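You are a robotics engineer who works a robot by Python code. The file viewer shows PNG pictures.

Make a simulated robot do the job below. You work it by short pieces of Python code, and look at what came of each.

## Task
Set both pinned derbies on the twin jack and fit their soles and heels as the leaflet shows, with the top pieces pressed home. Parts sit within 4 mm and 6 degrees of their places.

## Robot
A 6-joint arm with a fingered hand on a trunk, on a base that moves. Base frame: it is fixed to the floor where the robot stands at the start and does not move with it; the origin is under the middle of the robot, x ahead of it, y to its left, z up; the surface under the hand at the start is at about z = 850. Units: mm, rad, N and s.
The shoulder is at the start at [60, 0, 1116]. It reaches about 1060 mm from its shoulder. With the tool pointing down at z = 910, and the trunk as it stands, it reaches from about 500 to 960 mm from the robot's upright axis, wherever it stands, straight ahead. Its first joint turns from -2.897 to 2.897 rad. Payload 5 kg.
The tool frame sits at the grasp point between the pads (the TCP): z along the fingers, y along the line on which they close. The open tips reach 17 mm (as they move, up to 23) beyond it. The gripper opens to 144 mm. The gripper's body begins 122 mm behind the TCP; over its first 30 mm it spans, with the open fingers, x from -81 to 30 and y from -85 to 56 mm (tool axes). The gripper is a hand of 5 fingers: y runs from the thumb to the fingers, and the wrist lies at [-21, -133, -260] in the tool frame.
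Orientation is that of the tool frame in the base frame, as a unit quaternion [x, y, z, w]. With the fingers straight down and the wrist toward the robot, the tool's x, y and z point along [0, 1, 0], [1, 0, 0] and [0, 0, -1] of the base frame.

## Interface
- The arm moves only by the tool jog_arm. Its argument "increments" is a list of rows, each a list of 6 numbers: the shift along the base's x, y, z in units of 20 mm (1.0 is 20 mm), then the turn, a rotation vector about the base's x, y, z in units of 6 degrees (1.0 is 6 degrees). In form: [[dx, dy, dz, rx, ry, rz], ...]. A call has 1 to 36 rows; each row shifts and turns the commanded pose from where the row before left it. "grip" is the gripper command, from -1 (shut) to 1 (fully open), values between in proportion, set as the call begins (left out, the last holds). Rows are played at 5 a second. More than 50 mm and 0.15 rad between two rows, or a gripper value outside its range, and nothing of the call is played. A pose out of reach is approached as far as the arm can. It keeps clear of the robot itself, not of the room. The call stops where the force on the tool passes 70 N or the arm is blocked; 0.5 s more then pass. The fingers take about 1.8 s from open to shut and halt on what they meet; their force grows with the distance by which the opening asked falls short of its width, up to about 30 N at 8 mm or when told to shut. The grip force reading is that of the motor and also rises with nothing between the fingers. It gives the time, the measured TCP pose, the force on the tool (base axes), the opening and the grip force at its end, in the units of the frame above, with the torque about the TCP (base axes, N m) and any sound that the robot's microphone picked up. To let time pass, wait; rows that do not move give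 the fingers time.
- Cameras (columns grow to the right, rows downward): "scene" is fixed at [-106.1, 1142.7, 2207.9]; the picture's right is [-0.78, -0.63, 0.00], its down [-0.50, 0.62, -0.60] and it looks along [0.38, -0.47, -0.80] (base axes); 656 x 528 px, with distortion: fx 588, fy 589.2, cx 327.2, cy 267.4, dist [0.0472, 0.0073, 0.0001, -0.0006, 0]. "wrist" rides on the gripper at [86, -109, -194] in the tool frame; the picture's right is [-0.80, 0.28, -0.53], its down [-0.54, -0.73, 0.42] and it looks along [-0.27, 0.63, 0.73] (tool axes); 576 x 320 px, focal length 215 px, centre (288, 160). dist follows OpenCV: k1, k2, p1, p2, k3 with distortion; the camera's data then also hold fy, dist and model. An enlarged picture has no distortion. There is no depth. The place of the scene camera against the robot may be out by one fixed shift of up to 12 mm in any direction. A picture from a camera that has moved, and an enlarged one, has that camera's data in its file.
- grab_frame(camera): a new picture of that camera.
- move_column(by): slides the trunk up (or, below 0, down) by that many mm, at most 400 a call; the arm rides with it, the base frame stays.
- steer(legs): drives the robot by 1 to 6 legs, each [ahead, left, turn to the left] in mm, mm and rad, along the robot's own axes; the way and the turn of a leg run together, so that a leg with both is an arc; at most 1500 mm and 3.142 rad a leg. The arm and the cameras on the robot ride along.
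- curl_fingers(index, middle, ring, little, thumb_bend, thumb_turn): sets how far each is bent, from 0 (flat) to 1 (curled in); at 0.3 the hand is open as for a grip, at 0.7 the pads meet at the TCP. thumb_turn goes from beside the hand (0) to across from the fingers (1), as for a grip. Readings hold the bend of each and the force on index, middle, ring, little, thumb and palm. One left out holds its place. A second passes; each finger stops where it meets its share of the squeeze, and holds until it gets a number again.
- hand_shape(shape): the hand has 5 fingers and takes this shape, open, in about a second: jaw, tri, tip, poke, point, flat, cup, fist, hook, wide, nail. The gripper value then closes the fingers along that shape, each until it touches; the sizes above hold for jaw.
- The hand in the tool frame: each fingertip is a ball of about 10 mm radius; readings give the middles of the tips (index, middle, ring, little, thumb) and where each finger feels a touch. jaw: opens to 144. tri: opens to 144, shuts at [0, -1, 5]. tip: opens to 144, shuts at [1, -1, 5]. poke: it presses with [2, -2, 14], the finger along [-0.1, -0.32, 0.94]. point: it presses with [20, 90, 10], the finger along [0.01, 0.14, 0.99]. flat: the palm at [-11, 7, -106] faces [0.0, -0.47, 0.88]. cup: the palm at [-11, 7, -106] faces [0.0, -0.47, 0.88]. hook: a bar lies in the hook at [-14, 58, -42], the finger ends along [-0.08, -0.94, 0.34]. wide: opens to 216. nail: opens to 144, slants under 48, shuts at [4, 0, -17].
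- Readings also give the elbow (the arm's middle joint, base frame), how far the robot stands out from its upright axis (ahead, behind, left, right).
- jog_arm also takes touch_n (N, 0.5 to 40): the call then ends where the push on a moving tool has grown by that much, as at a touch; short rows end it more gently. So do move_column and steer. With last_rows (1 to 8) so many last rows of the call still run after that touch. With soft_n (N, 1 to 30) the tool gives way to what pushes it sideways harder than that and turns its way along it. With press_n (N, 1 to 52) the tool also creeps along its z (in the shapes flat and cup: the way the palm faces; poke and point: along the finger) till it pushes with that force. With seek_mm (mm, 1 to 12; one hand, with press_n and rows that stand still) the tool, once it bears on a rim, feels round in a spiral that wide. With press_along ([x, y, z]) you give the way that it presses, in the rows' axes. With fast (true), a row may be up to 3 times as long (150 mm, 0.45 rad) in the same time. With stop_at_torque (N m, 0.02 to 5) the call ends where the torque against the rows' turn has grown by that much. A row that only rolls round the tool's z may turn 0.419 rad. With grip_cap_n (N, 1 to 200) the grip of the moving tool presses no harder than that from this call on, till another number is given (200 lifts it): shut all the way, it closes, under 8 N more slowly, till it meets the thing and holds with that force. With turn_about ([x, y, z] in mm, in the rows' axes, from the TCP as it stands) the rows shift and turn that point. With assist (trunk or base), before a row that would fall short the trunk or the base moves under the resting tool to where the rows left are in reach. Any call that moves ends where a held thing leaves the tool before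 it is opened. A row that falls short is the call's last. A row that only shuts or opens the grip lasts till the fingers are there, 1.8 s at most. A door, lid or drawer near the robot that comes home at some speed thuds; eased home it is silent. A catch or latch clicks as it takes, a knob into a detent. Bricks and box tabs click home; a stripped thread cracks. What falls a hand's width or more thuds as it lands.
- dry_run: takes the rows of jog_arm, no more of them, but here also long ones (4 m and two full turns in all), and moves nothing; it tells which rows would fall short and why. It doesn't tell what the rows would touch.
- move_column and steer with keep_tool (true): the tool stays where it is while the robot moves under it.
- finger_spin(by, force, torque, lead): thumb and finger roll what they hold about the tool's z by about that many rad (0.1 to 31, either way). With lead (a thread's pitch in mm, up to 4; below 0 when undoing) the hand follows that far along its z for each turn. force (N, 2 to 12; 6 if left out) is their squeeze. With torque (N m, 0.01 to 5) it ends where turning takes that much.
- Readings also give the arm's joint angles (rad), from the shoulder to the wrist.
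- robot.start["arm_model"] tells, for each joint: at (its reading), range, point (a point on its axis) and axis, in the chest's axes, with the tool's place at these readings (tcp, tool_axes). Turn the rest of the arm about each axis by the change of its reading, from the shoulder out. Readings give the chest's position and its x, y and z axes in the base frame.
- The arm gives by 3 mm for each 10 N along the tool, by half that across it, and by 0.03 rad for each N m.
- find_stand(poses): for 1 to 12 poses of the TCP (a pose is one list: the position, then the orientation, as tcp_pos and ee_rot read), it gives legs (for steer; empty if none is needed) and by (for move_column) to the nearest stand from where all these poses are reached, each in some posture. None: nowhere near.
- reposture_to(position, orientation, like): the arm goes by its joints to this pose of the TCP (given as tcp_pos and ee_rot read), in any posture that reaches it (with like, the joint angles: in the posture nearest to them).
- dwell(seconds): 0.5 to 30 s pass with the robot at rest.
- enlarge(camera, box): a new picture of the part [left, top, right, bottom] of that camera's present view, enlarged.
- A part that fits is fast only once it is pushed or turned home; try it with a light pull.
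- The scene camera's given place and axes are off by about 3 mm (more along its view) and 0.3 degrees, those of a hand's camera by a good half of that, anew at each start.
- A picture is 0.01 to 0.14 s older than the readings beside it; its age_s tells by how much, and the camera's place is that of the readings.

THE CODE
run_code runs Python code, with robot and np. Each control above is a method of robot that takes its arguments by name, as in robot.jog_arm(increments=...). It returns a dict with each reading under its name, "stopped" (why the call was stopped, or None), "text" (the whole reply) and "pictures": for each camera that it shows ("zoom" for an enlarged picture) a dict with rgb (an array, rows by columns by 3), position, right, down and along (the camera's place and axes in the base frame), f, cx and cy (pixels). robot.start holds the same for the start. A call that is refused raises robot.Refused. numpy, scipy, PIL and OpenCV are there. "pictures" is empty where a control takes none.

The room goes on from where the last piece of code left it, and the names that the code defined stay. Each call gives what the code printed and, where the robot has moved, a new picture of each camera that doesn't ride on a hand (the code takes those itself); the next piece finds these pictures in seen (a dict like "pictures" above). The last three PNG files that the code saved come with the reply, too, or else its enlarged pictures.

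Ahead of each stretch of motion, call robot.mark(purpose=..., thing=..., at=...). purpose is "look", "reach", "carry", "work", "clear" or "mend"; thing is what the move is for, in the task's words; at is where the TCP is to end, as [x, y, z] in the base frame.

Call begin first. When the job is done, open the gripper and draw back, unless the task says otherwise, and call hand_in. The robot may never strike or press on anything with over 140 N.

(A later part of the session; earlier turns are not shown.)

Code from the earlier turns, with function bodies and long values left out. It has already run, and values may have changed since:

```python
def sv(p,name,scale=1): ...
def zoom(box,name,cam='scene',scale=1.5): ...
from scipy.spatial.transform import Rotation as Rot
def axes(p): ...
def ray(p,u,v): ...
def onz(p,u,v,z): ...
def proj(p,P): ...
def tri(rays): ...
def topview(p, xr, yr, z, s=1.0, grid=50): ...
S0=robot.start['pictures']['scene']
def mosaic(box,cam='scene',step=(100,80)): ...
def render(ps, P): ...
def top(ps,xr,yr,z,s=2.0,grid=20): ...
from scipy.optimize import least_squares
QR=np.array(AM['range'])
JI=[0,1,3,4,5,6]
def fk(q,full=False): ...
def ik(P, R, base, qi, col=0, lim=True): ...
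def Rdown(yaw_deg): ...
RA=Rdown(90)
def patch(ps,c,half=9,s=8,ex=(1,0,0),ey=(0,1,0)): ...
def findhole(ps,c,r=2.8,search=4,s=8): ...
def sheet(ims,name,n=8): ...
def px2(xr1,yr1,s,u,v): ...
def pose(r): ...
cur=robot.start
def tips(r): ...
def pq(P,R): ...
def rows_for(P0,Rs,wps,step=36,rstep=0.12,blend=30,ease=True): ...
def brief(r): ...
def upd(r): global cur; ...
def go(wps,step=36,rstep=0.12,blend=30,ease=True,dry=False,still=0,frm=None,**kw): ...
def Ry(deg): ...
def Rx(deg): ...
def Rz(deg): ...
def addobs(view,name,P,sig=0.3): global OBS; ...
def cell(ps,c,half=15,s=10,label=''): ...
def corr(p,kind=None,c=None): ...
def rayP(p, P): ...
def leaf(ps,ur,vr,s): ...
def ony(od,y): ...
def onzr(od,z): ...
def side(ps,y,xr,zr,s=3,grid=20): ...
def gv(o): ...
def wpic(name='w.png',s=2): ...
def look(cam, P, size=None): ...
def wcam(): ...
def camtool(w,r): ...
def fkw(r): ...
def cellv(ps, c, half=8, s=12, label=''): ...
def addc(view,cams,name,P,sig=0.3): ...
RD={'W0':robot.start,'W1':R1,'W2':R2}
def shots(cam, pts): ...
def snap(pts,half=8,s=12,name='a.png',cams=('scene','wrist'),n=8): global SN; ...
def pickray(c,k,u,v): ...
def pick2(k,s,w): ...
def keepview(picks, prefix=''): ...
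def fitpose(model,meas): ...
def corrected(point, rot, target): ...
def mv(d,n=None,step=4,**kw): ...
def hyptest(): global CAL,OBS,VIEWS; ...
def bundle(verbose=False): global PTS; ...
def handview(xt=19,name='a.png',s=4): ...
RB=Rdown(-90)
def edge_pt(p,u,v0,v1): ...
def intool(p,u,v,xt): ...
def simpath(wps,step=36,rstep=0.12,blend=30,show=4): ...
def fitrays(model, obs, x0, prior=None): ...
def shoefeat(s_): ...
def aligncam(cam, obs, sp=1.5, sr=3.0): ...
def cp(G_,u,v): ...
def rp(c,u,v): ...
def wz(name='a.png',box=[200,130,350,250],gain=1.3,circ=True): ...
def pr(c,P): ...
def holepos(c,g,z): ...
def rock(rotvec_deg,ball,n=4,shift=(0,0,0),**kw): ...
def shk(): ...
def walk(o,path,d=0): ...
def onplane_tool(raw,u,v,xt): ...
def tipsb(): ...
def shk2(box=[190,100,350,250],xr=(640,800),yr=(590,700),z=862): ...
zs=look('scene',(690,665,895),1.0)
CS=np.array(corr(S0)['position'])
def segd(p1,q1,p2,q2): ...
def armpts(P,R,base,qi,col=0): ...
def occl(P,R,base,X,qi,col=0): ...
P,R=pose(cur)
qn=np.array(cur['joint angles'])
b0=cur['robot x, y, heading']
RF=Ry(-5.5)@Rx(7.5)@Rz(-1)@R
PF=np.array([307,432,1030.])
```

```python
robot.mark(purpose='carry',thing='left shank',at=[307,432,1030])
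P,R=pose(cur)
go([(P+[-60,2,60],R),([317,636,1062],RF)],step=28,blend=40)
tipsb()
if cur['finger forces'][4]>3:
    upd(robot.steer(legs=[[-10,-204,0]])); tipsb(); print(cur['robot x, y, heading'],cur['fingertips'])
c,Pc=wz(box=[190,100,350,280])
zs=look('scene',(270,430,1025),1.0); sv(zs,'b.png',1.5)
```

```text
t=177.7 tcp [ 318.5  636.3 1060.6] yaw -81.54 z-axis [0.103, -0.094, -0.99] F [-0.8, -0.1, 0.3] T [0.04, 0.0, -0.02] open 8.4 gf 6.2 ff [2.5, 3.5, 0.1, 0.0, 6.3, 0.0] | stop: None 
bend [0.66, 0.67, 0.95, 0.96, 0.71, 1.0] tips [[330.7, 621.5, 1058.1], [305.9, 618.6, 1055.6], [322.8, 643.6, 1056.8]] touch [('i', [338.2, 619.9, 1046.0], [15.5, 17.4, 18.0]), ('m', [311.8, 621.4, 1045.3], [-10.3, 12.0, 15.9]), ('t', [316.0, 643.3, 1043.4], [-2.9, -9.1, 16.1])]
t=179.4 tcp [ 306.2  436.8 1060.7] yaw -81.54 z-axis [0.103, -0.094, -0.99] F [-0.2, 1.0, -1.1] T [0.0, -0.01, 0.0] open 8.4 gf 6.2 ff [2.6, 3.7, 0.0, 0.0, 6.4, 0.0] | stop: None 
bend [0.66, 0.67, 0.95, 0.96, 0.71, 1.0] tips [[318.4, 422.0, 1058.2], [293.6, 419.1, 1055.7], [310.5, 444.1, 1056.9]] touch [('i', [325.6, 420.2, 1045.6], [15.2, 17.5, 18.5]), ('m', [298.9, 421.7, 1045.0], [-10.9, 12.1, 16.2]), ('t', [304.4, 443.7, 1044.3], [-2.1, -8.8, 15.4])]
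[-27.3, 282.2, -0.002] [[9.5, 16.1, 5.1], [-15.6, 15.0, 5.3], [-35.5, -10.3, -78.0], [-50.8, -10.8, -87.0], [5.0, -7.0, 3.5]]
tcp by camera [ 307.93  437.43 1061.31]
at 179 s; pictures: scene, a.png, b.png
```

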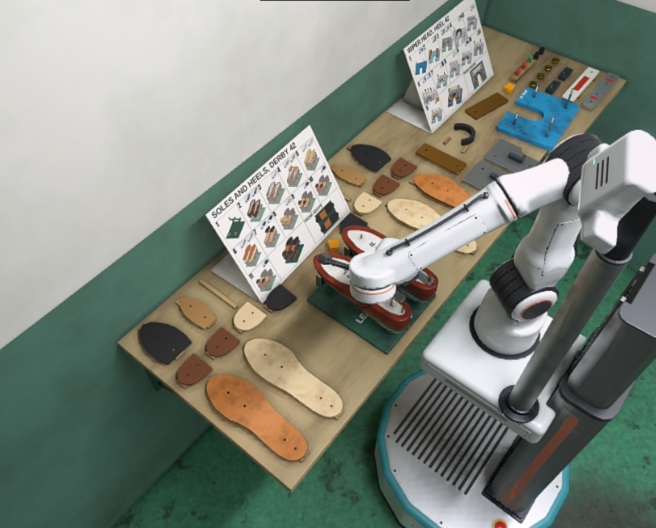

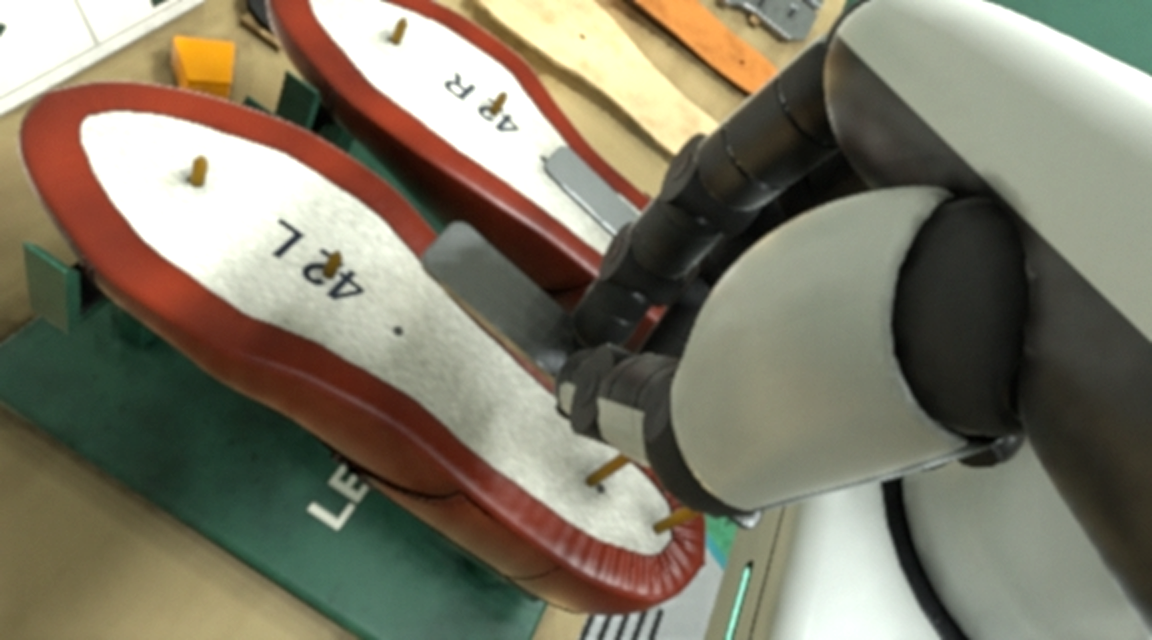

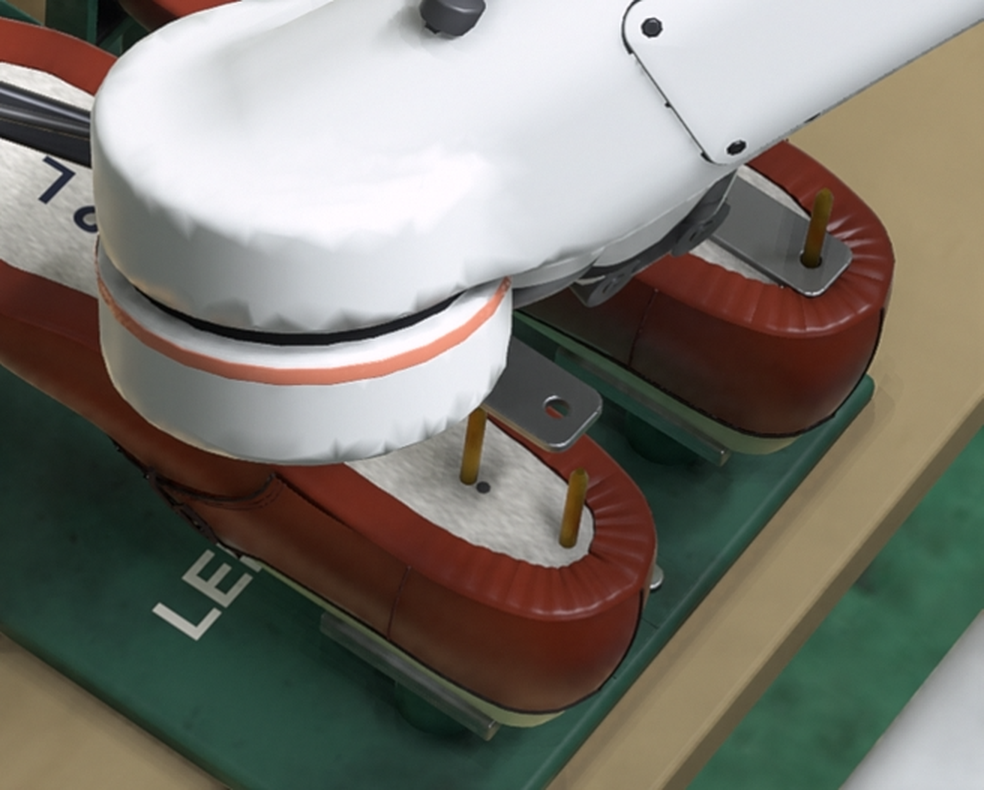

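```python
zs=look('scene',(255,430,1030),0.45); cs=corr(zs); sv(zs,'a.png',2); print(zs['rgb'].shape)
zw1=robot.enlarge(camera='wrist',box=[180,128,276,181])['pictures']['zoom']; sv(zw1,'b.png',2)
zw2=robot.enlarge(camera='wrist',box=[260,210,356,263])['pictures']['zoom']; sv(zw2,'c.png',2)
```

```text
(527, 656, 3)
at 179 s; pictures: a.png, b.png, c.png
```

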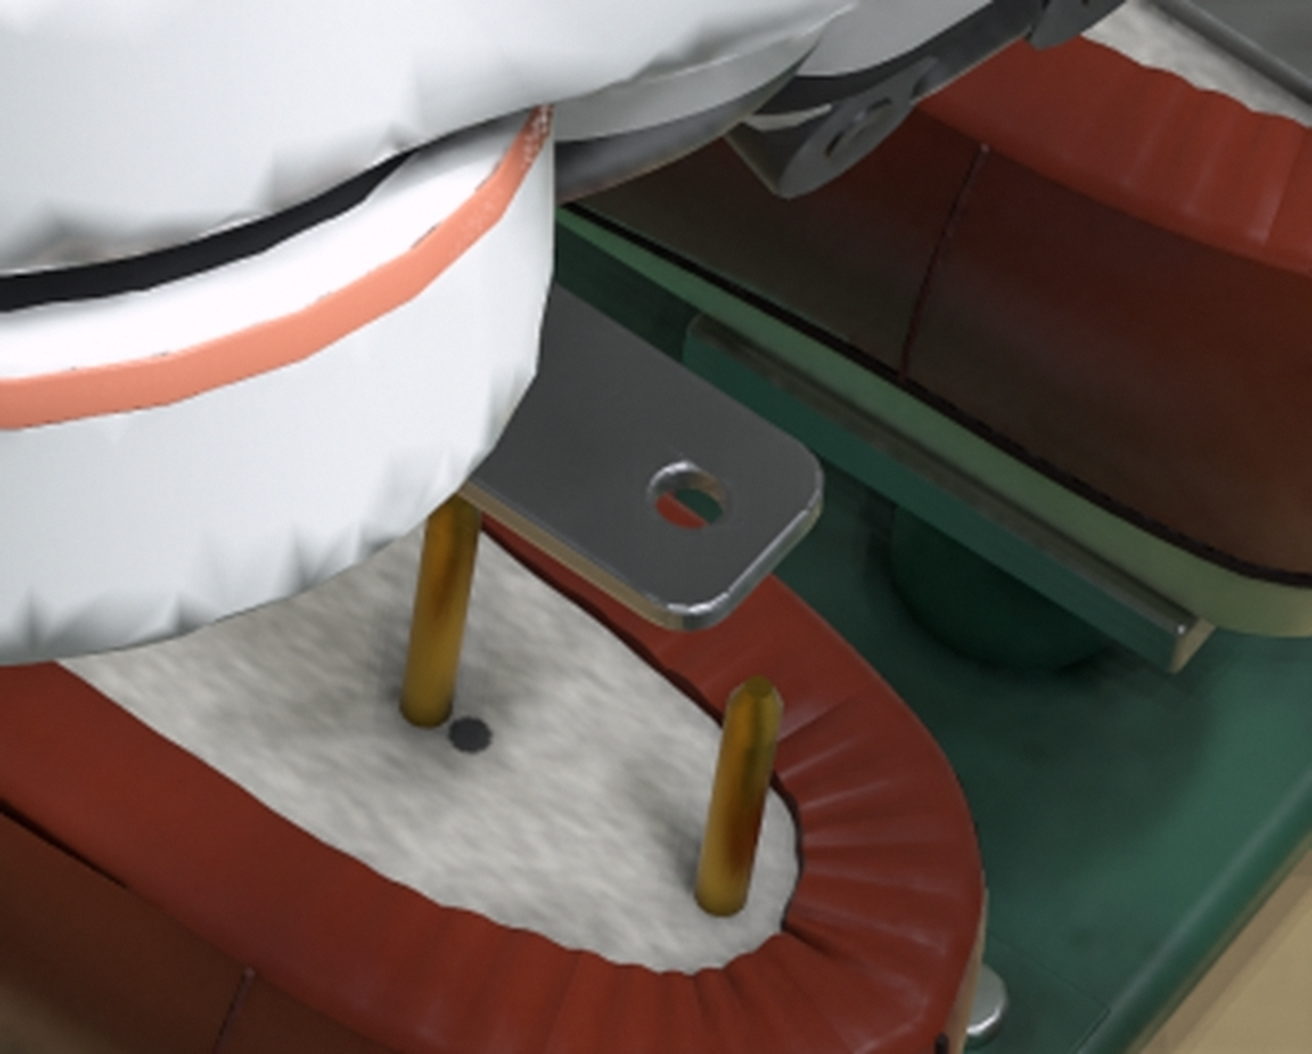

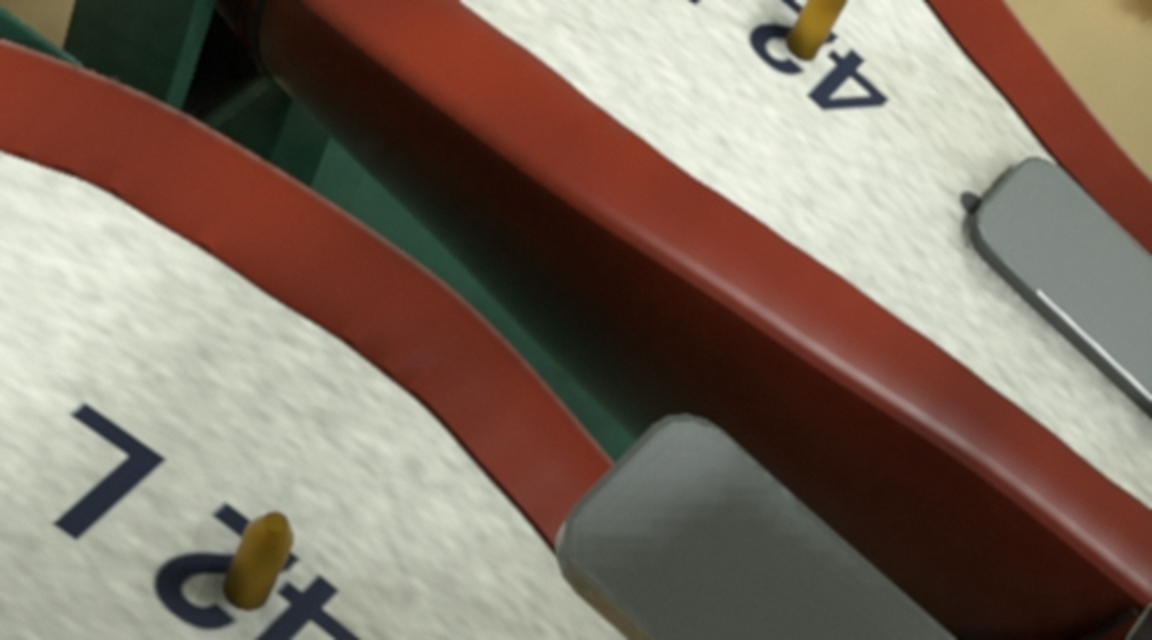

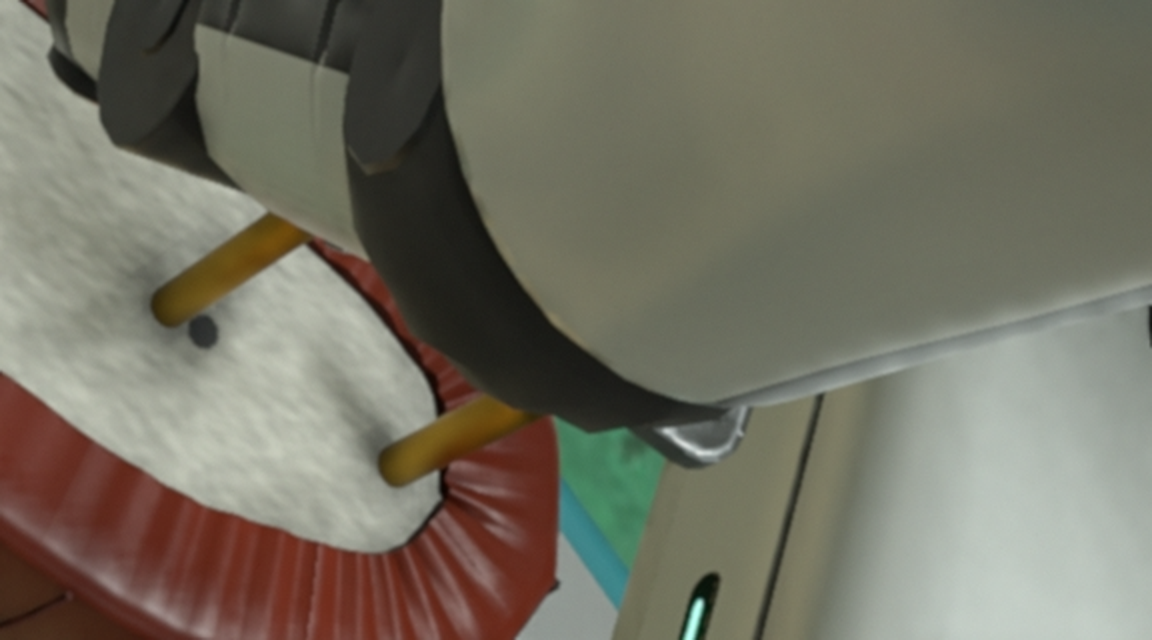

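```python
def r2(p,u,v,s=2.): return ray(p,(u+0.5)/s-0.5,(v+0.5)/s-0.5)
def ptson(od,X): o,d=od; return o+d*((X-o)@d)
FL=shoefeat('L'); c1=corr(zw1); c2=corr(zw2)
ob=[(FL['t1'],r2(c1,276,523)),(FL['b1'],r2(c1,245,590)),(FL['b2'],r2(c2,171,306)),(FL['d1'],r2(c2,203,331)),(FL['b3'],r2(c2,398,466)),(FL['t0'],r2(c,200,162)),(FL['d0'],r2(c,398,330))]
mw,ow,Aw=aligncam(c1,[(X,ptson(od,X),0.35) for X,od in ob])
ob=[(FL['t3'],r2(cs,759,688)),(FL['b3'],r2(cs,721,897)),(FL['b2'],r2(cs,426,706)),(FL['d1'],r2(cs,470,735))]
ms,os_,As=aligncam(cs,[(X,ptson(od,X),0.3) for X,od in ob],1.0,0.3)
def shankfit(lines,hole,x0,touch=None):
    def f(x):
        Rm=Rot.from_rotvec(x[3:6],degrees=True); w,he,to,kz=x[6:10]; r=[]
        ut=np.array([to-55,0,kz]); ut/=np.linalg.norm(ut)
        L={'h+':([0,w,0],[1,0,0]),'h-':([0,-w,0],[1,0,0]),'he':([-he,0,0],[0,1,0]),'t+':([55,w,0],ut),'t-':([55,-w,0],ut),'te':([to,0,kz],[0,1,0])}
        for k,(o,d),s in lines:
            p,u=L[k]; p=Rm.apply(p)+x[:3]; u=Rm.apply(u); n=np.cross(u,d); r.append((p-o)@n/np.linalg.norm(n)/s)
        for (o,d),s in hole: r+=list(np.cross(x[:3]-o,d)/s)
        if touch is not None:
            for X in touch:
                q=Rm.inv().apply(X-x[:3]); r.append((q[2]+2-max(0,q[0]-55)*0.116)/1.5)
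        r+=[(w-10.8)/0.4,(he-9)/1.0,(to-125.5)/0.7,(kz-8.2)/0.7]
        return np.array(r)
    s=least_squares(f,x0); print('fit',s.x,'sd',np.sqrt(np.diag(np.linalg.inv(s.jac.T@s.jac))),'res',f(s.x).round(1)); return s.x
LS=[('h-',ms(r2(cs,*p)),0.2) for p in[(560,287),(700,370),(785,426)]]+[('he',ms(r2(cs,*p)),0.25) for p in[(808,507),(732,589)]]+[('h+',ms(r2(cs,*p)),0.25) for p in[(470,484),(560,544),(645,598)]]
LW=[('t-',mw(r2(c1,*p)),0.25) for p in[(740,447),(850,545),(940,625)]]+[('te',mw(r2(c1,*p)),0.3) for p in[(645,437),(582,501)]]+[('t+',mw(r2(c1,*p)),0.35) for p in[(592,584),(645,634)]]+[('h+',mw(r2(c2,660,432)),0.4),('he',mw(r2(c2,743,420)),0.4)]
P,R=pose(cur); Pc=ow-R@np.array([86.3,-108.4,-193.6])
XS=shankfit(LS+LW,[(ms(r2(cs,689.5,494)),0.2)],[245,430,1045,0,0,0,10.8,9,125.5,8.2])
print(Pc)
```

```text
align [-1.56  0.08 -0.16  0.7  -0.9  -2.33] res [0.17 0.51 0.22 0.34 0.28 1.01 0.87]
align [ 0.19 -0.07  0.1  -0.01 -0.02  0.01] res [0.13 0.08 0.19 0.07]
fit [ 250.32  435.49 1047.61   -0.74    2.03   -2.39   11.22    8.89  125.48    8.74] sd [0.26 0.37 0.56 2.84 1.47 1.08 0.34 0.28 0.41 0.67] res [-1.7  1.2  0.9  0.2 -0.1 -0.2 -0.5  0.   0.5 -0.3 -0.8 -0.   0.1  1.   0.1 -1.5 -0.1 -0.7 -0.1 -0.2  1.  -0.1 -0.   0.8]
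[ 304.42  437.14 1060.69]
at 179 s; pictures: none, as the robot has not moved
```

```python
rot=Rot.from_rotvec(XS[3:6],degrees=True).inv()
Pn,Rn=corrected(XS[:3],rot,[244.3,426.9,1018.2])
P,R=pose(cur); print(Pn-P)
go([(Pn,Rn)],step=8); tipsb()
zs=look('scene',(255,430,1005),0.45); cs=corr(zs); sv(zs,'a.png',2)
zw1=robot.enlarge(camera='wrist',box=[180,128,276,181])['pictures']['zoom']; sv(zw1,'b.png',2)
zw2=robot.enlarge(camera='wrist',box=[260,210,356,263])['pictures']['zoom']; sv(zw2,'c.png',2)
```

```text
[ -6.62  -6.45 -27.41]
t=180.7 tcp [ 300.6  429.4 1032.8] yaw -79.66 z-axis [0.141, -0.077, -0.987] F [-1.5, 0.3, -0.9] T [-0.01, 0.0, 0.0] open 8.4 gf 6.7 ff [2.5, 3.6, 0.1, 0.0, 6.4, 0.1] | stop: None 
bend [0.66, 0.67, 0.95, 0.96, 0.71, 1.0] tips [[313.4, 415.1, 1030.6], [288.8, 411.3, 1027.2], [304.7, 436.9, 1029.3]] touch [('i', [320.6, 414.3, 1019.1], [14.9, 17.0, 17.5]), ('m', [295.2, 414.6, 1016.5], [-10.1, 11.9, 16.5]), ('t', [298.6, 435.2, 1016.1], [-2.9, -7.7, 15.8])]
at 181 s; pictures: scene, a.png, b.png, c.png
```

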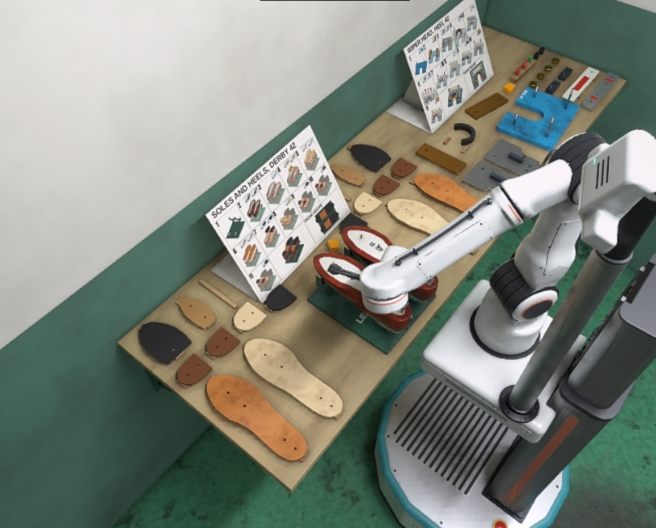

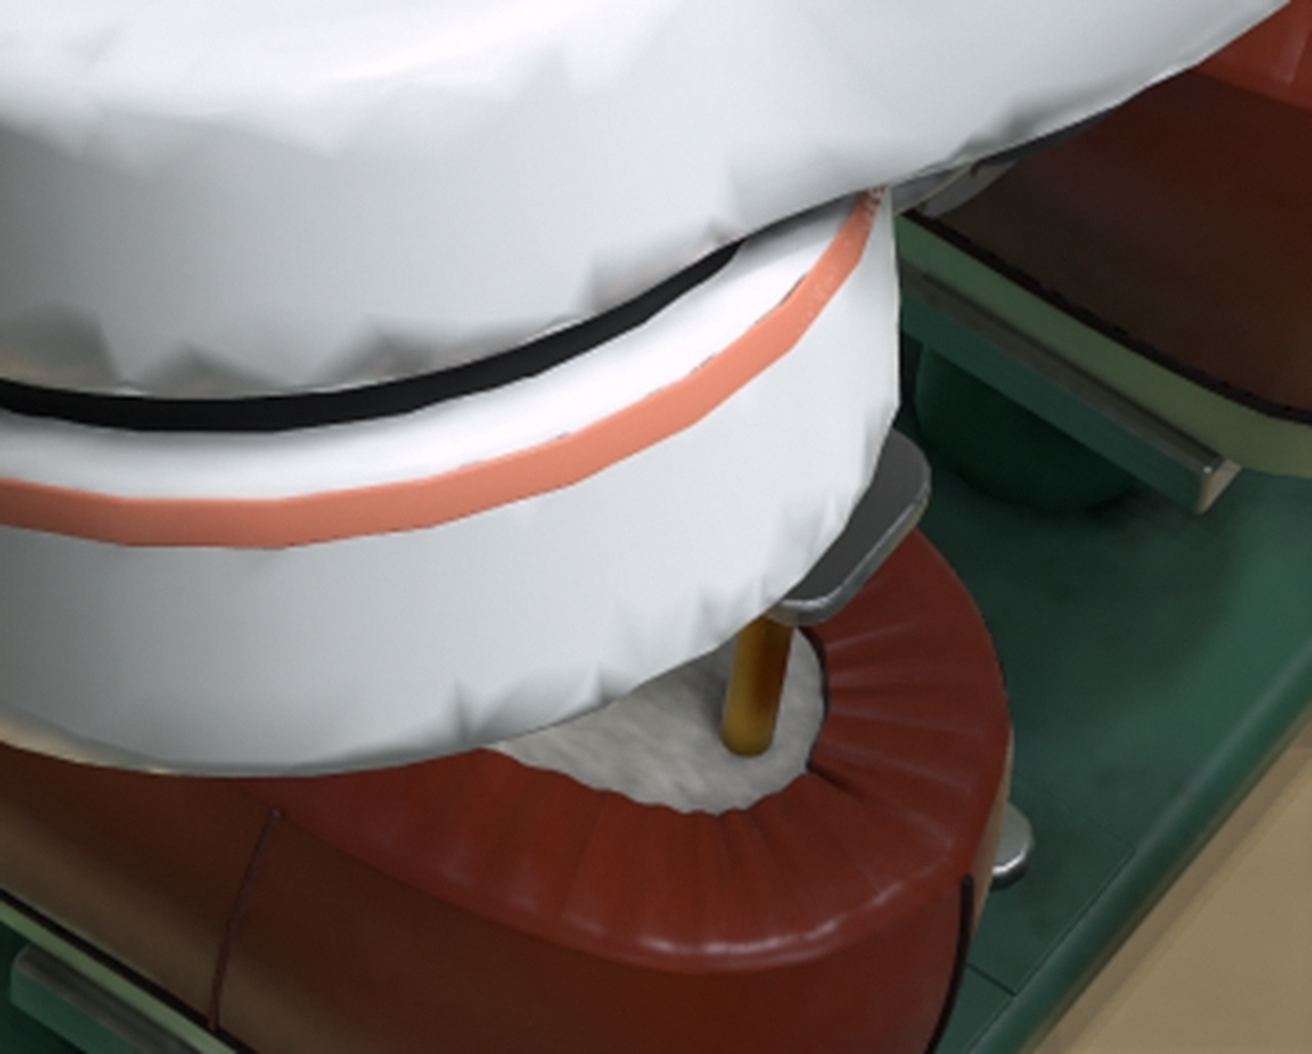

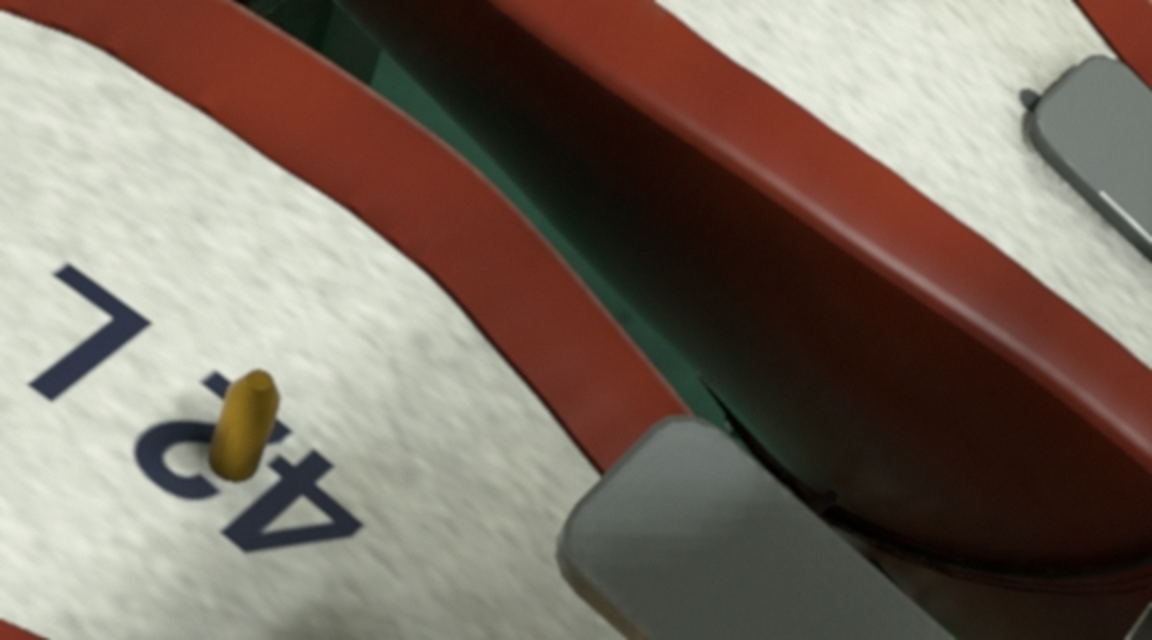

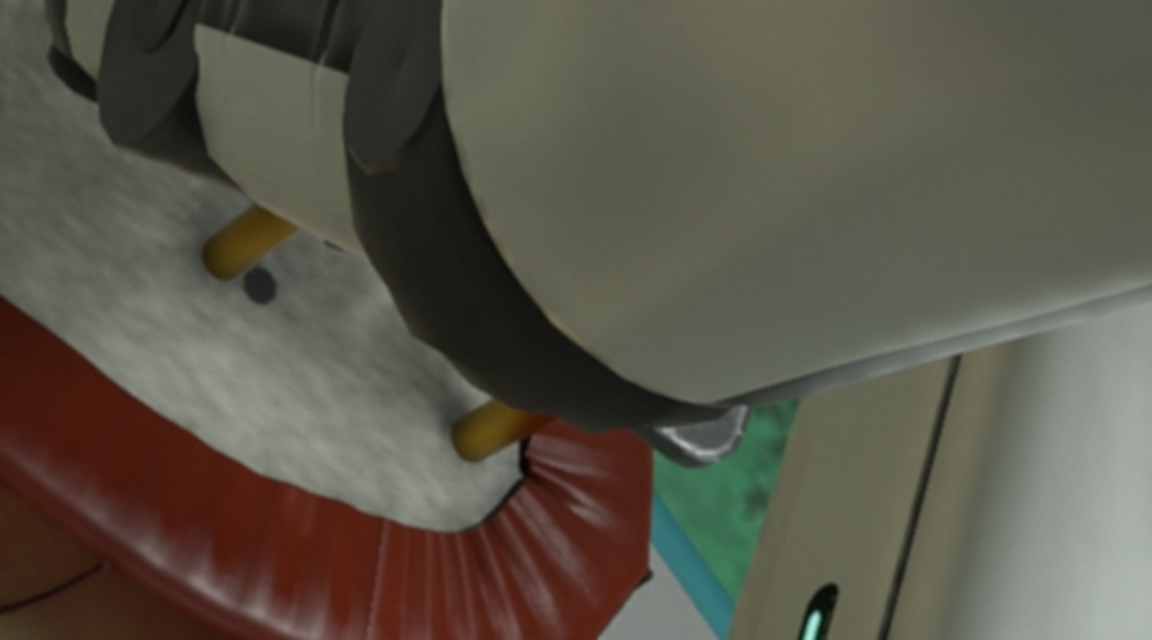

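```python
c1=corr(zw1); c2=corr(zw2)
c,Pc=wz(box=[190,100,350,280])
ob=[(FL['t1'],r2(c1,260,381)),(FL['b1'],r2(c1,234,461)),(FL['b2'],r2(c2,224,258)),(FL['d1'],r2(c2,260,285)),(FL['b3'],r2(c2,473,439))]
mw,ow,Aw=aligncam(c1,[(X,ptson(od,X),0.35) for X,od in ob])
ob=[(FL['b3'],r2(cs,746,738))]
ms,os_,As=aligncam(cs,[(X,ptson(od,X),0.3) for X,od in ob],1.0,0.3)
LW=[('t-',mw(r2(c1,*p)),0.25) for p in[(740,448),(850,546),(940,626)]]+[('te',mw(r2(c1,*p)),0.3) for p in[(645,438),(582,502)]]+[('t+',mw(r2(c1,*p)),0.35) for p in[(592,585),(645,635)]]+[('h+',mw(r2(c2,660,432)),0.4),('he',mw(r2(c2,743,420)),0.4)]
LS=[('h-',ms(r2(cs,897,431)),0.3)]+[('he',ms(r2(cs,*p)),0.25) for p in[(918,502),(845,586)]]
XS=shankfit(LS+LW,[(ms(r2(cs,801.5,490)),0.25)],[245,427,1018,0,0,0,10.8,9,125.5,8.2])
print(XS[:3]+Rot.from_rotvec(XS[3:6],degrees=True).apply([33,0,0]))
```

```text
tcp by camera [ 299.21  431.78 1032.9 ]
align [-0.14 -0.91  0.18 -0.87  0.31  0.37] res [0.2  0.24 0.13 0.29 0.14]
align [ 0.2  -0.16  0.15 -0.03 -0.03  0.01] res [0.03]
fit [ 243.86  426.22 1017.84   -1.38    0.41   -0.59   10.98    8.89  125.66    8.41] sd [0.3  0.43 0.62 3.37 1.83 1.36 0.37 0.32 0.5  0.69] res [-0.2  0.   0.1  0.7 -0.2 -0.9  0.1  0.   0.6 -0.4 -1.5 -0.2 -1.3 -0.  -0.4  0.4 -0.1  0.2  0.3]
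[ 276.85  425.88 1017.61]
at 181 s; pictures: a.png
```

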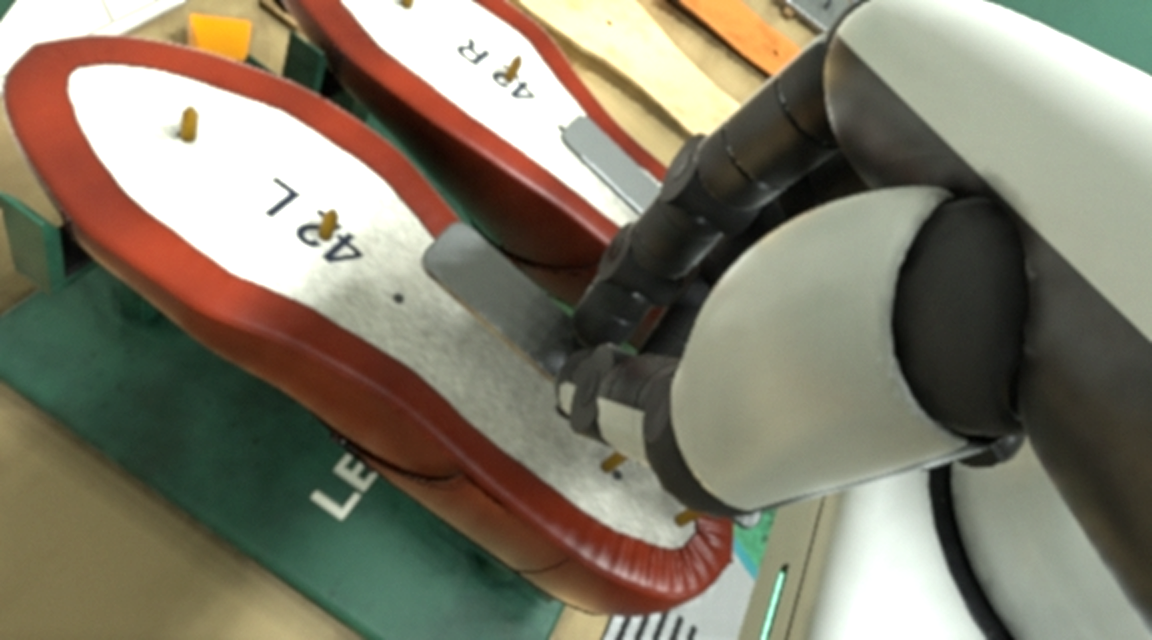

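```python
rows=[[0.5/20,0.85/20,-1/20,0,0,0]]+[[0,0,-2/20,0,0,0]]*5
upd(robot.jog_arm(increments=rows,touch_n=3)); tipsb()
zs=look('scene',(255,430,1005),0.45); cs=corr(zs); sv(zs,'a.png',1)
zw1=robot.enlarge(camera='wrist',box=[180,128,276,181])['pictures']['zoom']; sv(zw1,'b.png',2)
zw2=robot.enlarge(camera='wrist',box=[260,210,356,263])['pictures']['zoom']; sv(zw2,'c.png',2)
```

```text
t=182.4 tcp [ 300.   430.  1021.4] yaw -79.54 z-axis [0.141, -0.077, -0.987] F [-0.3, -0.1, -0.4] T [-0.04, 0.0, -0.01] open 8.4 gf 6.1 ff [2.5, 3.7, 0.0, 0.0, 6.3, 0.1] | stop: None 
bend [0.66, 0.67, 0.95, 0.96, 0.71, 1.0] tips [[312.9, 415.7, 1019.2], [288.3, 411.9, 1015.8], [304.1, 437.5, 1017.9]] touch [('i', [319.9, 414.6, 1008.0], [14.7, 17.3, 17.2]), ('m', [294.4, 415.0, 1006.1], [-10.2, 12.1, 15.5]), ('t', [299.4, 437.3, 1004.5], [-1.3, -9.0, 16.0])]
at 182 s; pictures: scene, a.png, b.png, c.png
```

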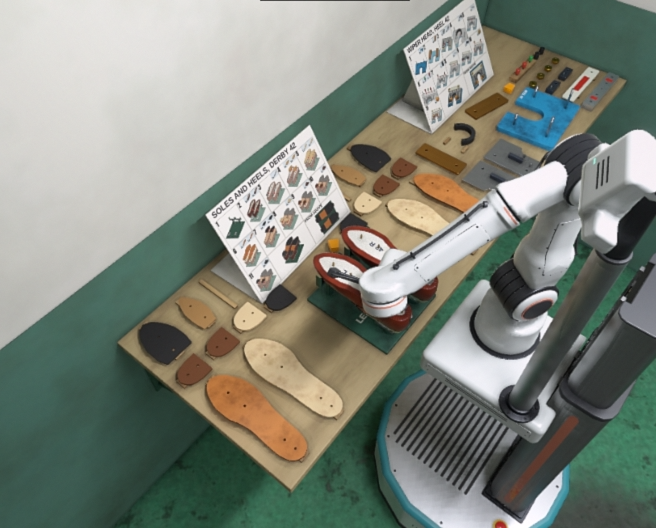

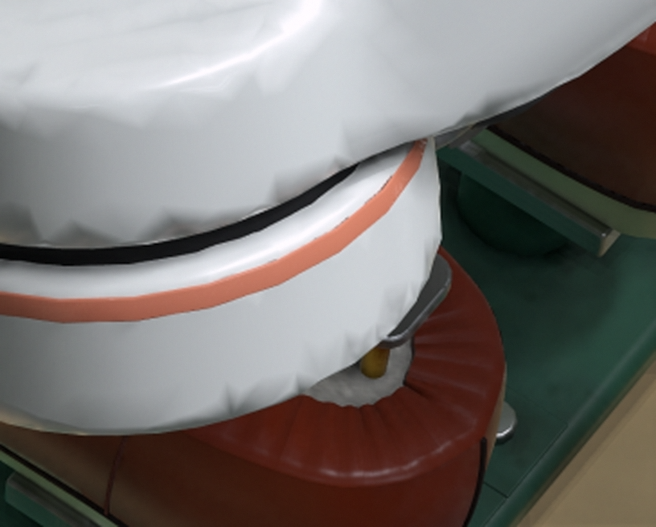

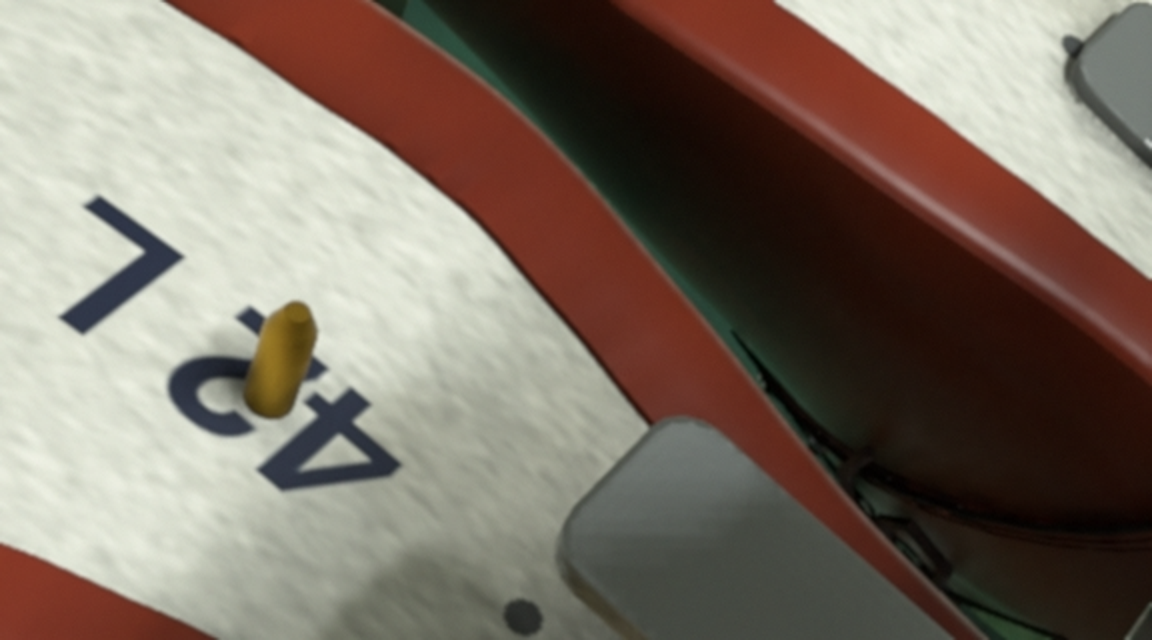

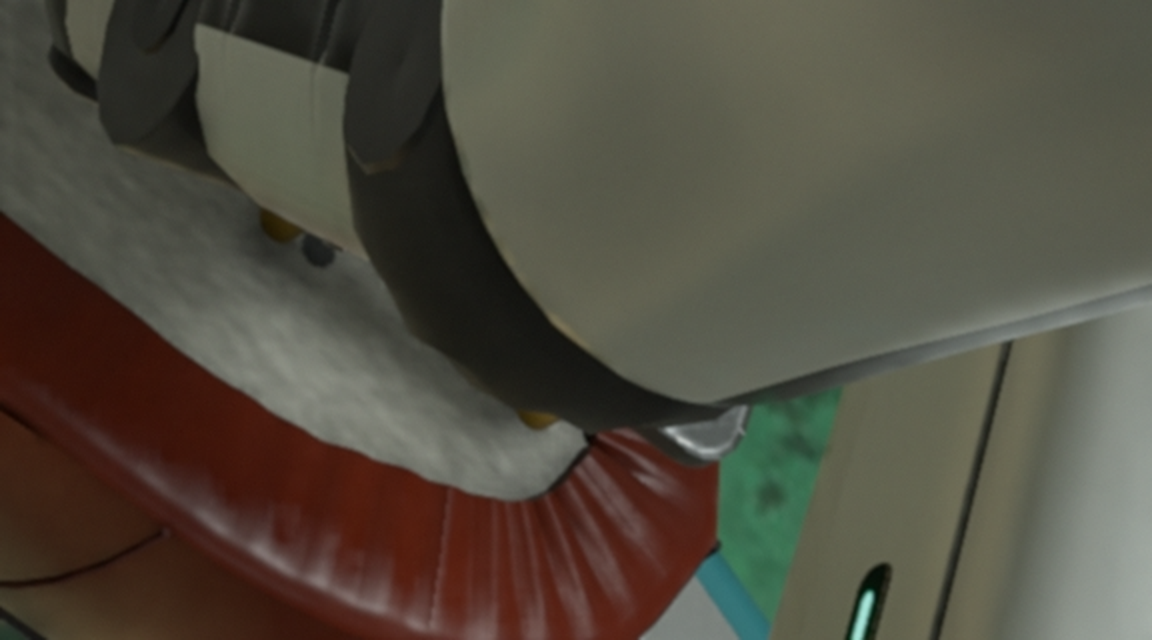

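```python
mv([0,0,-23],n=7,touch_n=2.5); tipsb()
zw1=robot.enlarge(camera='wrist',box=[180,128,276,181])['pictures']['zoom']; sv(zw1,'b.png',1)
robot.mark(purpose='clear',thing='left shank',at=[330,440,1060])
upd(robot.curl_fingers(index=0.6,middle=0.6,thumb_bend=0.62)); tipsb()
c,Pc=wz(box=[190,100,350,280])
```

```text
t=184.2 tcp [300.6 430.7 998.4] yaw -79.66 z-axis [0.141, -0.077, -0.987] F [-0.5, 0.1, -0.8] T [-0.02, 0.01, 0.01] open 8.3 gf 6.4 ff [2.5, 3.7, 0.0, 0.0, 6.2, 0.0] | stop: None 
bend [0.66, 0.67, 0.95, 0.96, 0.71, 1.0] tips [[313.4, 416.4, 996.2], [288.8, 412.6, 992.8], [304.7, 438.2, 994.9]] touch [('i', [321.2, 415.8, 985.6], [15.6, 17.0, 16.7]), ('m', [295.3, 415.9, 983.1], [-9.9, 12.0, 15.5]), ('t', [299.5, 437.7, 981.0], [-1.9, -8.8, 16.5])]
t=185.5 tcp [300.4 430.2 998.2] yaw -79.66 z-axis [0.141, -0.077, -0.987] F [-0.8, -0.2, -0.6] T [-0.01, 0.0, -0.01] open 36.4 gf 0.1 ff [0.0, 0.0, 0.0, 0.0, 0.1, 0.1] | stop: None 
bend [0.61, 0.6, 0.95, 0.96, 0.62, 1.0] tips [[313.5, 406.7, 995.4], [291.2, 399.7, 994.4], [296.6, 454.2, 991.3]] touch []
tcp by camera [299.81 432.18 998.1 ]
at 185 s; pictures: scene, b.png, a.png
```

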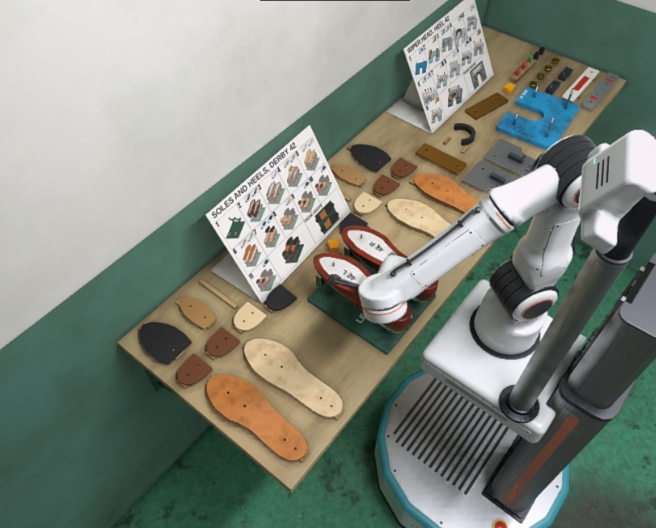

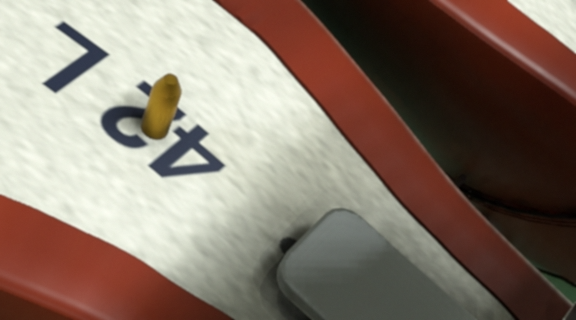

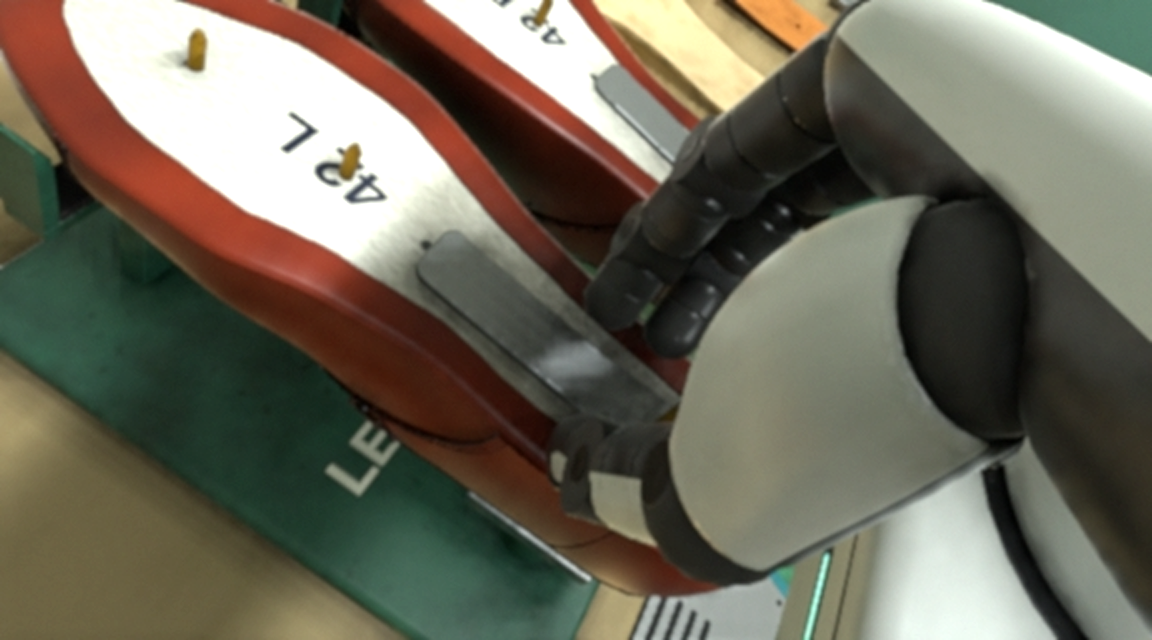

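```python
qB=np.array(cur['joint angles']); qA=np.array(RD['W4']['joint angles']); print(qA,qB, cur['chest position'])
jobs={'fillL':([703,701.5,869],RB,qB),'fillLp':([427,427,1010],RB,qB),'fillR':([708,33.5,869],RA,qA),'fillRp':([432,307,1010],RA,qA),
'midL':([375,686,872],RA,qA),'midR':([375,49,872],RA,qA),'outL':([375,819,872],RA,qA),'outR':([375,-94,872],RA,qA),'soleLp':([360,427,1030],RA,qA),'soleRp':([360,307,1030],RA,qA),
'halfL':([700,819,869],RB,qB),'halfLA':([700,819,869],RA,qA),'halfR':([695,-83,869],RA,qA),'b2L':([589,830,869],Rdown(0),qA),'b2R':([589,-102,869],Rdown(0),qA),'liftLp':([261,427,1030],RA,qA),'liftRp':([261,307,1030],RA,qA)}
for k,(P_,R_,qi) in jobs.items():
    s_=k.ljust(8)
    for by in (0,100,200,280,360,440,520):
        q,e=ik(P_,R_,(-25,by,0),qi); mg=np.minimum(q[JI]-QR[JI,0],QR[JI,1]-q[JI]).min()
        s_+=' | %4d e%3.0f m%.2f J7 %5.2f'%(by,e,mg,q[6])
    print(s_)
```

```text
[-0.55 -0.07  0.    2.38  0.72  0.78 -1.96] [-1.   -0.09  0.    2.36 -1.1   1.72  2.14] [-28.8, 285.4, 1116.7]
fillL    |    0 e208 m0.17 J7  1.86 |  100 e153 m0.17 J7  1.71 |  200 e100 m0.17 J7  1.56 |  280 e 61 m0.17 J7  1.44 |  360 e 25 m0.17 J7  1.32 |  440 e  0 m0.50 J7  1.44 |  520 e  0 m0.89 J7  1.60
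fillLp   |    0 e  0 m0.55 J7  1.72 |  100 e  0 m0.82 J7  1.85 |  200 e  0 m0.77 J7  1.88 |  280 e  0 m0.60 J7  1.87 |  360 e  0 m0.46 J7  1.82 |  440 e  0 m0.36 J7  1.74 |  520 e  0 m0.31 J7  1.66
fillR    |    0 e  0 m0.59 J7 -2.41 |  100 e  0 m0.46 J7 -2.54 |  200 e  0 m0.32 J7 -2.68 |  280 e 16 m0.17 J7 -2.81 |  360 e 46 m0.12 J7 -2.88 |  440 e 80 m0.07 J7 -2.93 |  520 e117 m0.04 J7 -2.97
fillRp   |    0 e  0 m0.56 J7 -1.94 |  100 e  0 m0.47 J7 -2.15 |  200 e  0 m0.45 J7 -2.38 |  280 e  0 m0.45 J7 -2.55 |  360 e  0 m0.30 J7 -2.71 |  440 e  0 m0.15 J7 -2.85 |  520 e  0 m0.02 J7 -2.98
midL     |    0 e  0 m1.20 J7 -1.24 |  100 e  0 m0.93 J7 -1.56 |  200 e  0 m0.65 J7 -1.86 |  280 e  0 m0.47 J7 -2.07 |  360 e  0 m0.34 J7 -2.24 |  440 e  0 m0.24 J7 -2.39 |  520 e  0 m0.19 J7 -2.52
midR     |    0 e  0 m0.21 J7 -2.71 |  100 e  0 m0.15 J7 -2.85 |  200 e  0 m0.03 J7 -2.97 |  280 e 11 m0.00 J7 -3.00 |  360 e 29 m0.00 J7 -3.00 |  440 e 49 m0.00 J7 -3.00 |  520 e 71 m0.00 J7 -3.00
outL     |    0 e  6 m0.17 J7 -0.90 |  100 e  0 m1.09 J7 -1.15 |  200 e  0 m1.03 J7 -1.45 |  280 e  0 m0.79 J7 -1.71 |  360 e  0 m0.59 J7 -1.94 |  440 e  0 m0.42 J7 -2.13 |  520 e  0 m0.30 J7 -2.29
outR     |    0 e  0 m0.10 J7 -2.90 |  100 e  3 m0.00 J7 -3.00 |  200 e 25 m0.00 J7 -3.00 |  280 e 44 m0.00 J7 -3.00 |  360 e 66 m0.00 J7 -3.00 |  440 e 90 m0.00 J7 -3.00 |  520 e118 m0.00 J7 -3.00
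soleLp   |    0 e  0 m0.58 J7 -1.58 |  100 e  0 m0.41 J7 -1.80 |  200 e  0 m0.30 J7 -2.05 |  280 e  0 m0.26 J7 -2.26 |  360 e  0 m0.28 J7 -2.48 |  440 e  0 m0.32 J7 -2.68 |  520 e  0 m0.14 J7 -2.86
soleRp   |    0 e  0 m0.38 J7 -1.85 |  100 e  0 m0.29 J7 -2.10 |  200 e  0 m0.27 J7 -2.37 |  280 e  0 m0.31 J7 -2.58 |  360 e  0 m0.23 J7 -2.78 |  440 e  0 m0.06 J7 -2.94 |  520 e 15 m0.00 J7 -3.00
halfL    |    0 e276 m0.17 J7  2.00 |  100 e217 m0.17 J7  1.88 |  200 e161 m0.17 J7  1.74 |  280 e118 m0.17 J7  1.62 |  360 e 77 m0.17 J7  1.50 |  440 e 40 m0.17 J7  1.37 |  520 e  6 m0.17 J7  1.25
halfLA   |    0 e152 m0.17 J7 -1.22 |  100 e 99 m0.17 J7 -1.32 |  200 e 53 m0.17 J7 -1.45 |  280 e 21 m0.17 J7 -1.56 |  360 e  0 m0.47 J7 -1.71 |  440 e  0 m0.82 J7 -1.88 |  520 e  0 m0.98 J7 -2.03
halfR    |    0 e  0 m0.43 J7 -2.58 |  100 e  0 m0.29 J7 -2.71 |  200 e 21 m0.13 J7 -2.87 |  280 e 53 m0.07 J7 -2.93 |  360 e 89 m0.03 J7 -2.97 |  440 e128 m0.00 J7 -3.00 |  520 e169 m0.00 J7 -3.00
b2L      |    0 e108 m0.06 J7 -1.54 |  100 e 43 m0.00 J7 -1.56 |  200 e  0 m0.07 J7 -1.56 |  280 e  0 m0.25 J7 -1.52 |  360 e  0 m0.40 J7 -1.49 |  440 e  0 m0.55 J7 -1.46 |  520 e  0 m0.67 J7 -1.44
b2R      |    0 e  0 m0.42 J7 -1.75 |  100 e  0 m0.54 J7 -1.71 |  200 e  0 m0.73 J7 -1.69 |  280 e  0 m0.93 J7 -1.67 |  360 e  0 m1.18 J7 -1.64 |  440 e  0 m1.01 J7 -1.61 |  520 e  0 m0.29 J7 -1.54
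liftLp   |    0 e  0 m0.37 J7 -1.39 |  100 e  0 m0.18 J7 -1.63 |  200 e  0 m0.06 J7 -1.92 |  280 e  0 m0.01 J7 -2.21 |  360 e  0 m0.03 J7 -2.53 |  440 e  0 m0.11 J7 -2.81 |  520 e  4 m0.00 J7 -3.00
liftRp   |    0 e  0 m0.15 J7 -1.68 |  100 e  0 m0.04 J7 -1.99 |  200 e  0 m0.02 J7 -2.37 |  280 e  0 m0.06 J7 -2.68 |  360 e  0 m0.07 J7 -2.93 |  440 e 18 m0.00 J7 -3.00 |  520 e 44 m0.00 J7 -3.00
at 185 s; pictures: none, as the robot has not moved
```

```python
robot.mark(purpose='reach',thing='left filler',at=[703,701.5,870])
P,R=pose(cur)
RBf=Ry(-1.5)@RB
go([(P+[0,0,45],R),([450,530,1050],RBf)],step=34,blend=25)
upd(robot.hand_shape(shape='tri')); print(cur['fingertips'])
upd(robot.steer(legs=[[8,172,0]])); print(cur['robot x, y, heading'])
go([([620,701.5,950],RBf),([702,701.5,895],RBf)],step=34,blend=40,grip=gv(76),grip_cap_n=14); print(cur['fingertips'],cur['stands out'])
c,Pc=wz(box=[170,100,370,290])
```

```text
t=188.2 tcp [ 449.6  530.9 1049.3] yaw -89.43 z-axis [0.026, 0.002, -1.0] F [-1.1, -0.2, 0.0] T [0.0, -0.01, 0.0] open 39.2 gf 0.1 ff [0.1, 0.1, 0.0, 0.1, 0.0, 0.0] | stop: None 
t=189.1 tcp [ 449.6  530.9 1049.2] yaw -89.43 z-axis [0.026, 0.002, -1.0] F [0.6, -0.4, -0.8] T [-0.02, 0.0, 0.03] open 143.1 gf 0.0 ff [0.1, 0.1, 0.1, 0.1, 0.0, 0.1] | stop: None 
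[[11.9, 80.5, 5.5], [-13.3, 80.6, 5.4], [-35.5, -10.3, -78.0], [-50.8, -10.8, -87.0], [-1.0, -80.9, 2.9]]
t=190.9 tcp [ 459.2  704.4 1049.4] yaw -89.54 z-axis [0.026, 0.0, -1.0] F [0.3, 0.0, 0.0] T [0.02, 0.02, -0.01] open 143.2 gf 0.0 ff [0.0, 0.0, 0.0, 0.0, 0.0, 0.0] | stop: None 
[-16.9, 457.0, -0.004]
t=193.5 tcp [701.7 700.3 893.1] yaw -90.00 z-axis [0.028, -0.002, -1.0] F [-0.5, 0.4, -0.8] T [-0.02, -0.01, 0.01] open 76.1 gf 0.1 ff [0.0, 0.2, 0.1, 0.1, 0.1, 0.0] | stop: None 
[[12.1, 47.9, 6.4], [-11.6, 47.7, 5.7], [-35.5, -10.3, -78.0], [-52.1, -10.9, -87.8], [0.0, -49.1, 3.6]] [820.0, 319.0, 433.0, 319.0]
tcp by camera [701.45 701.11 893.98]
at 194 s; pictures: scene, a.png
```

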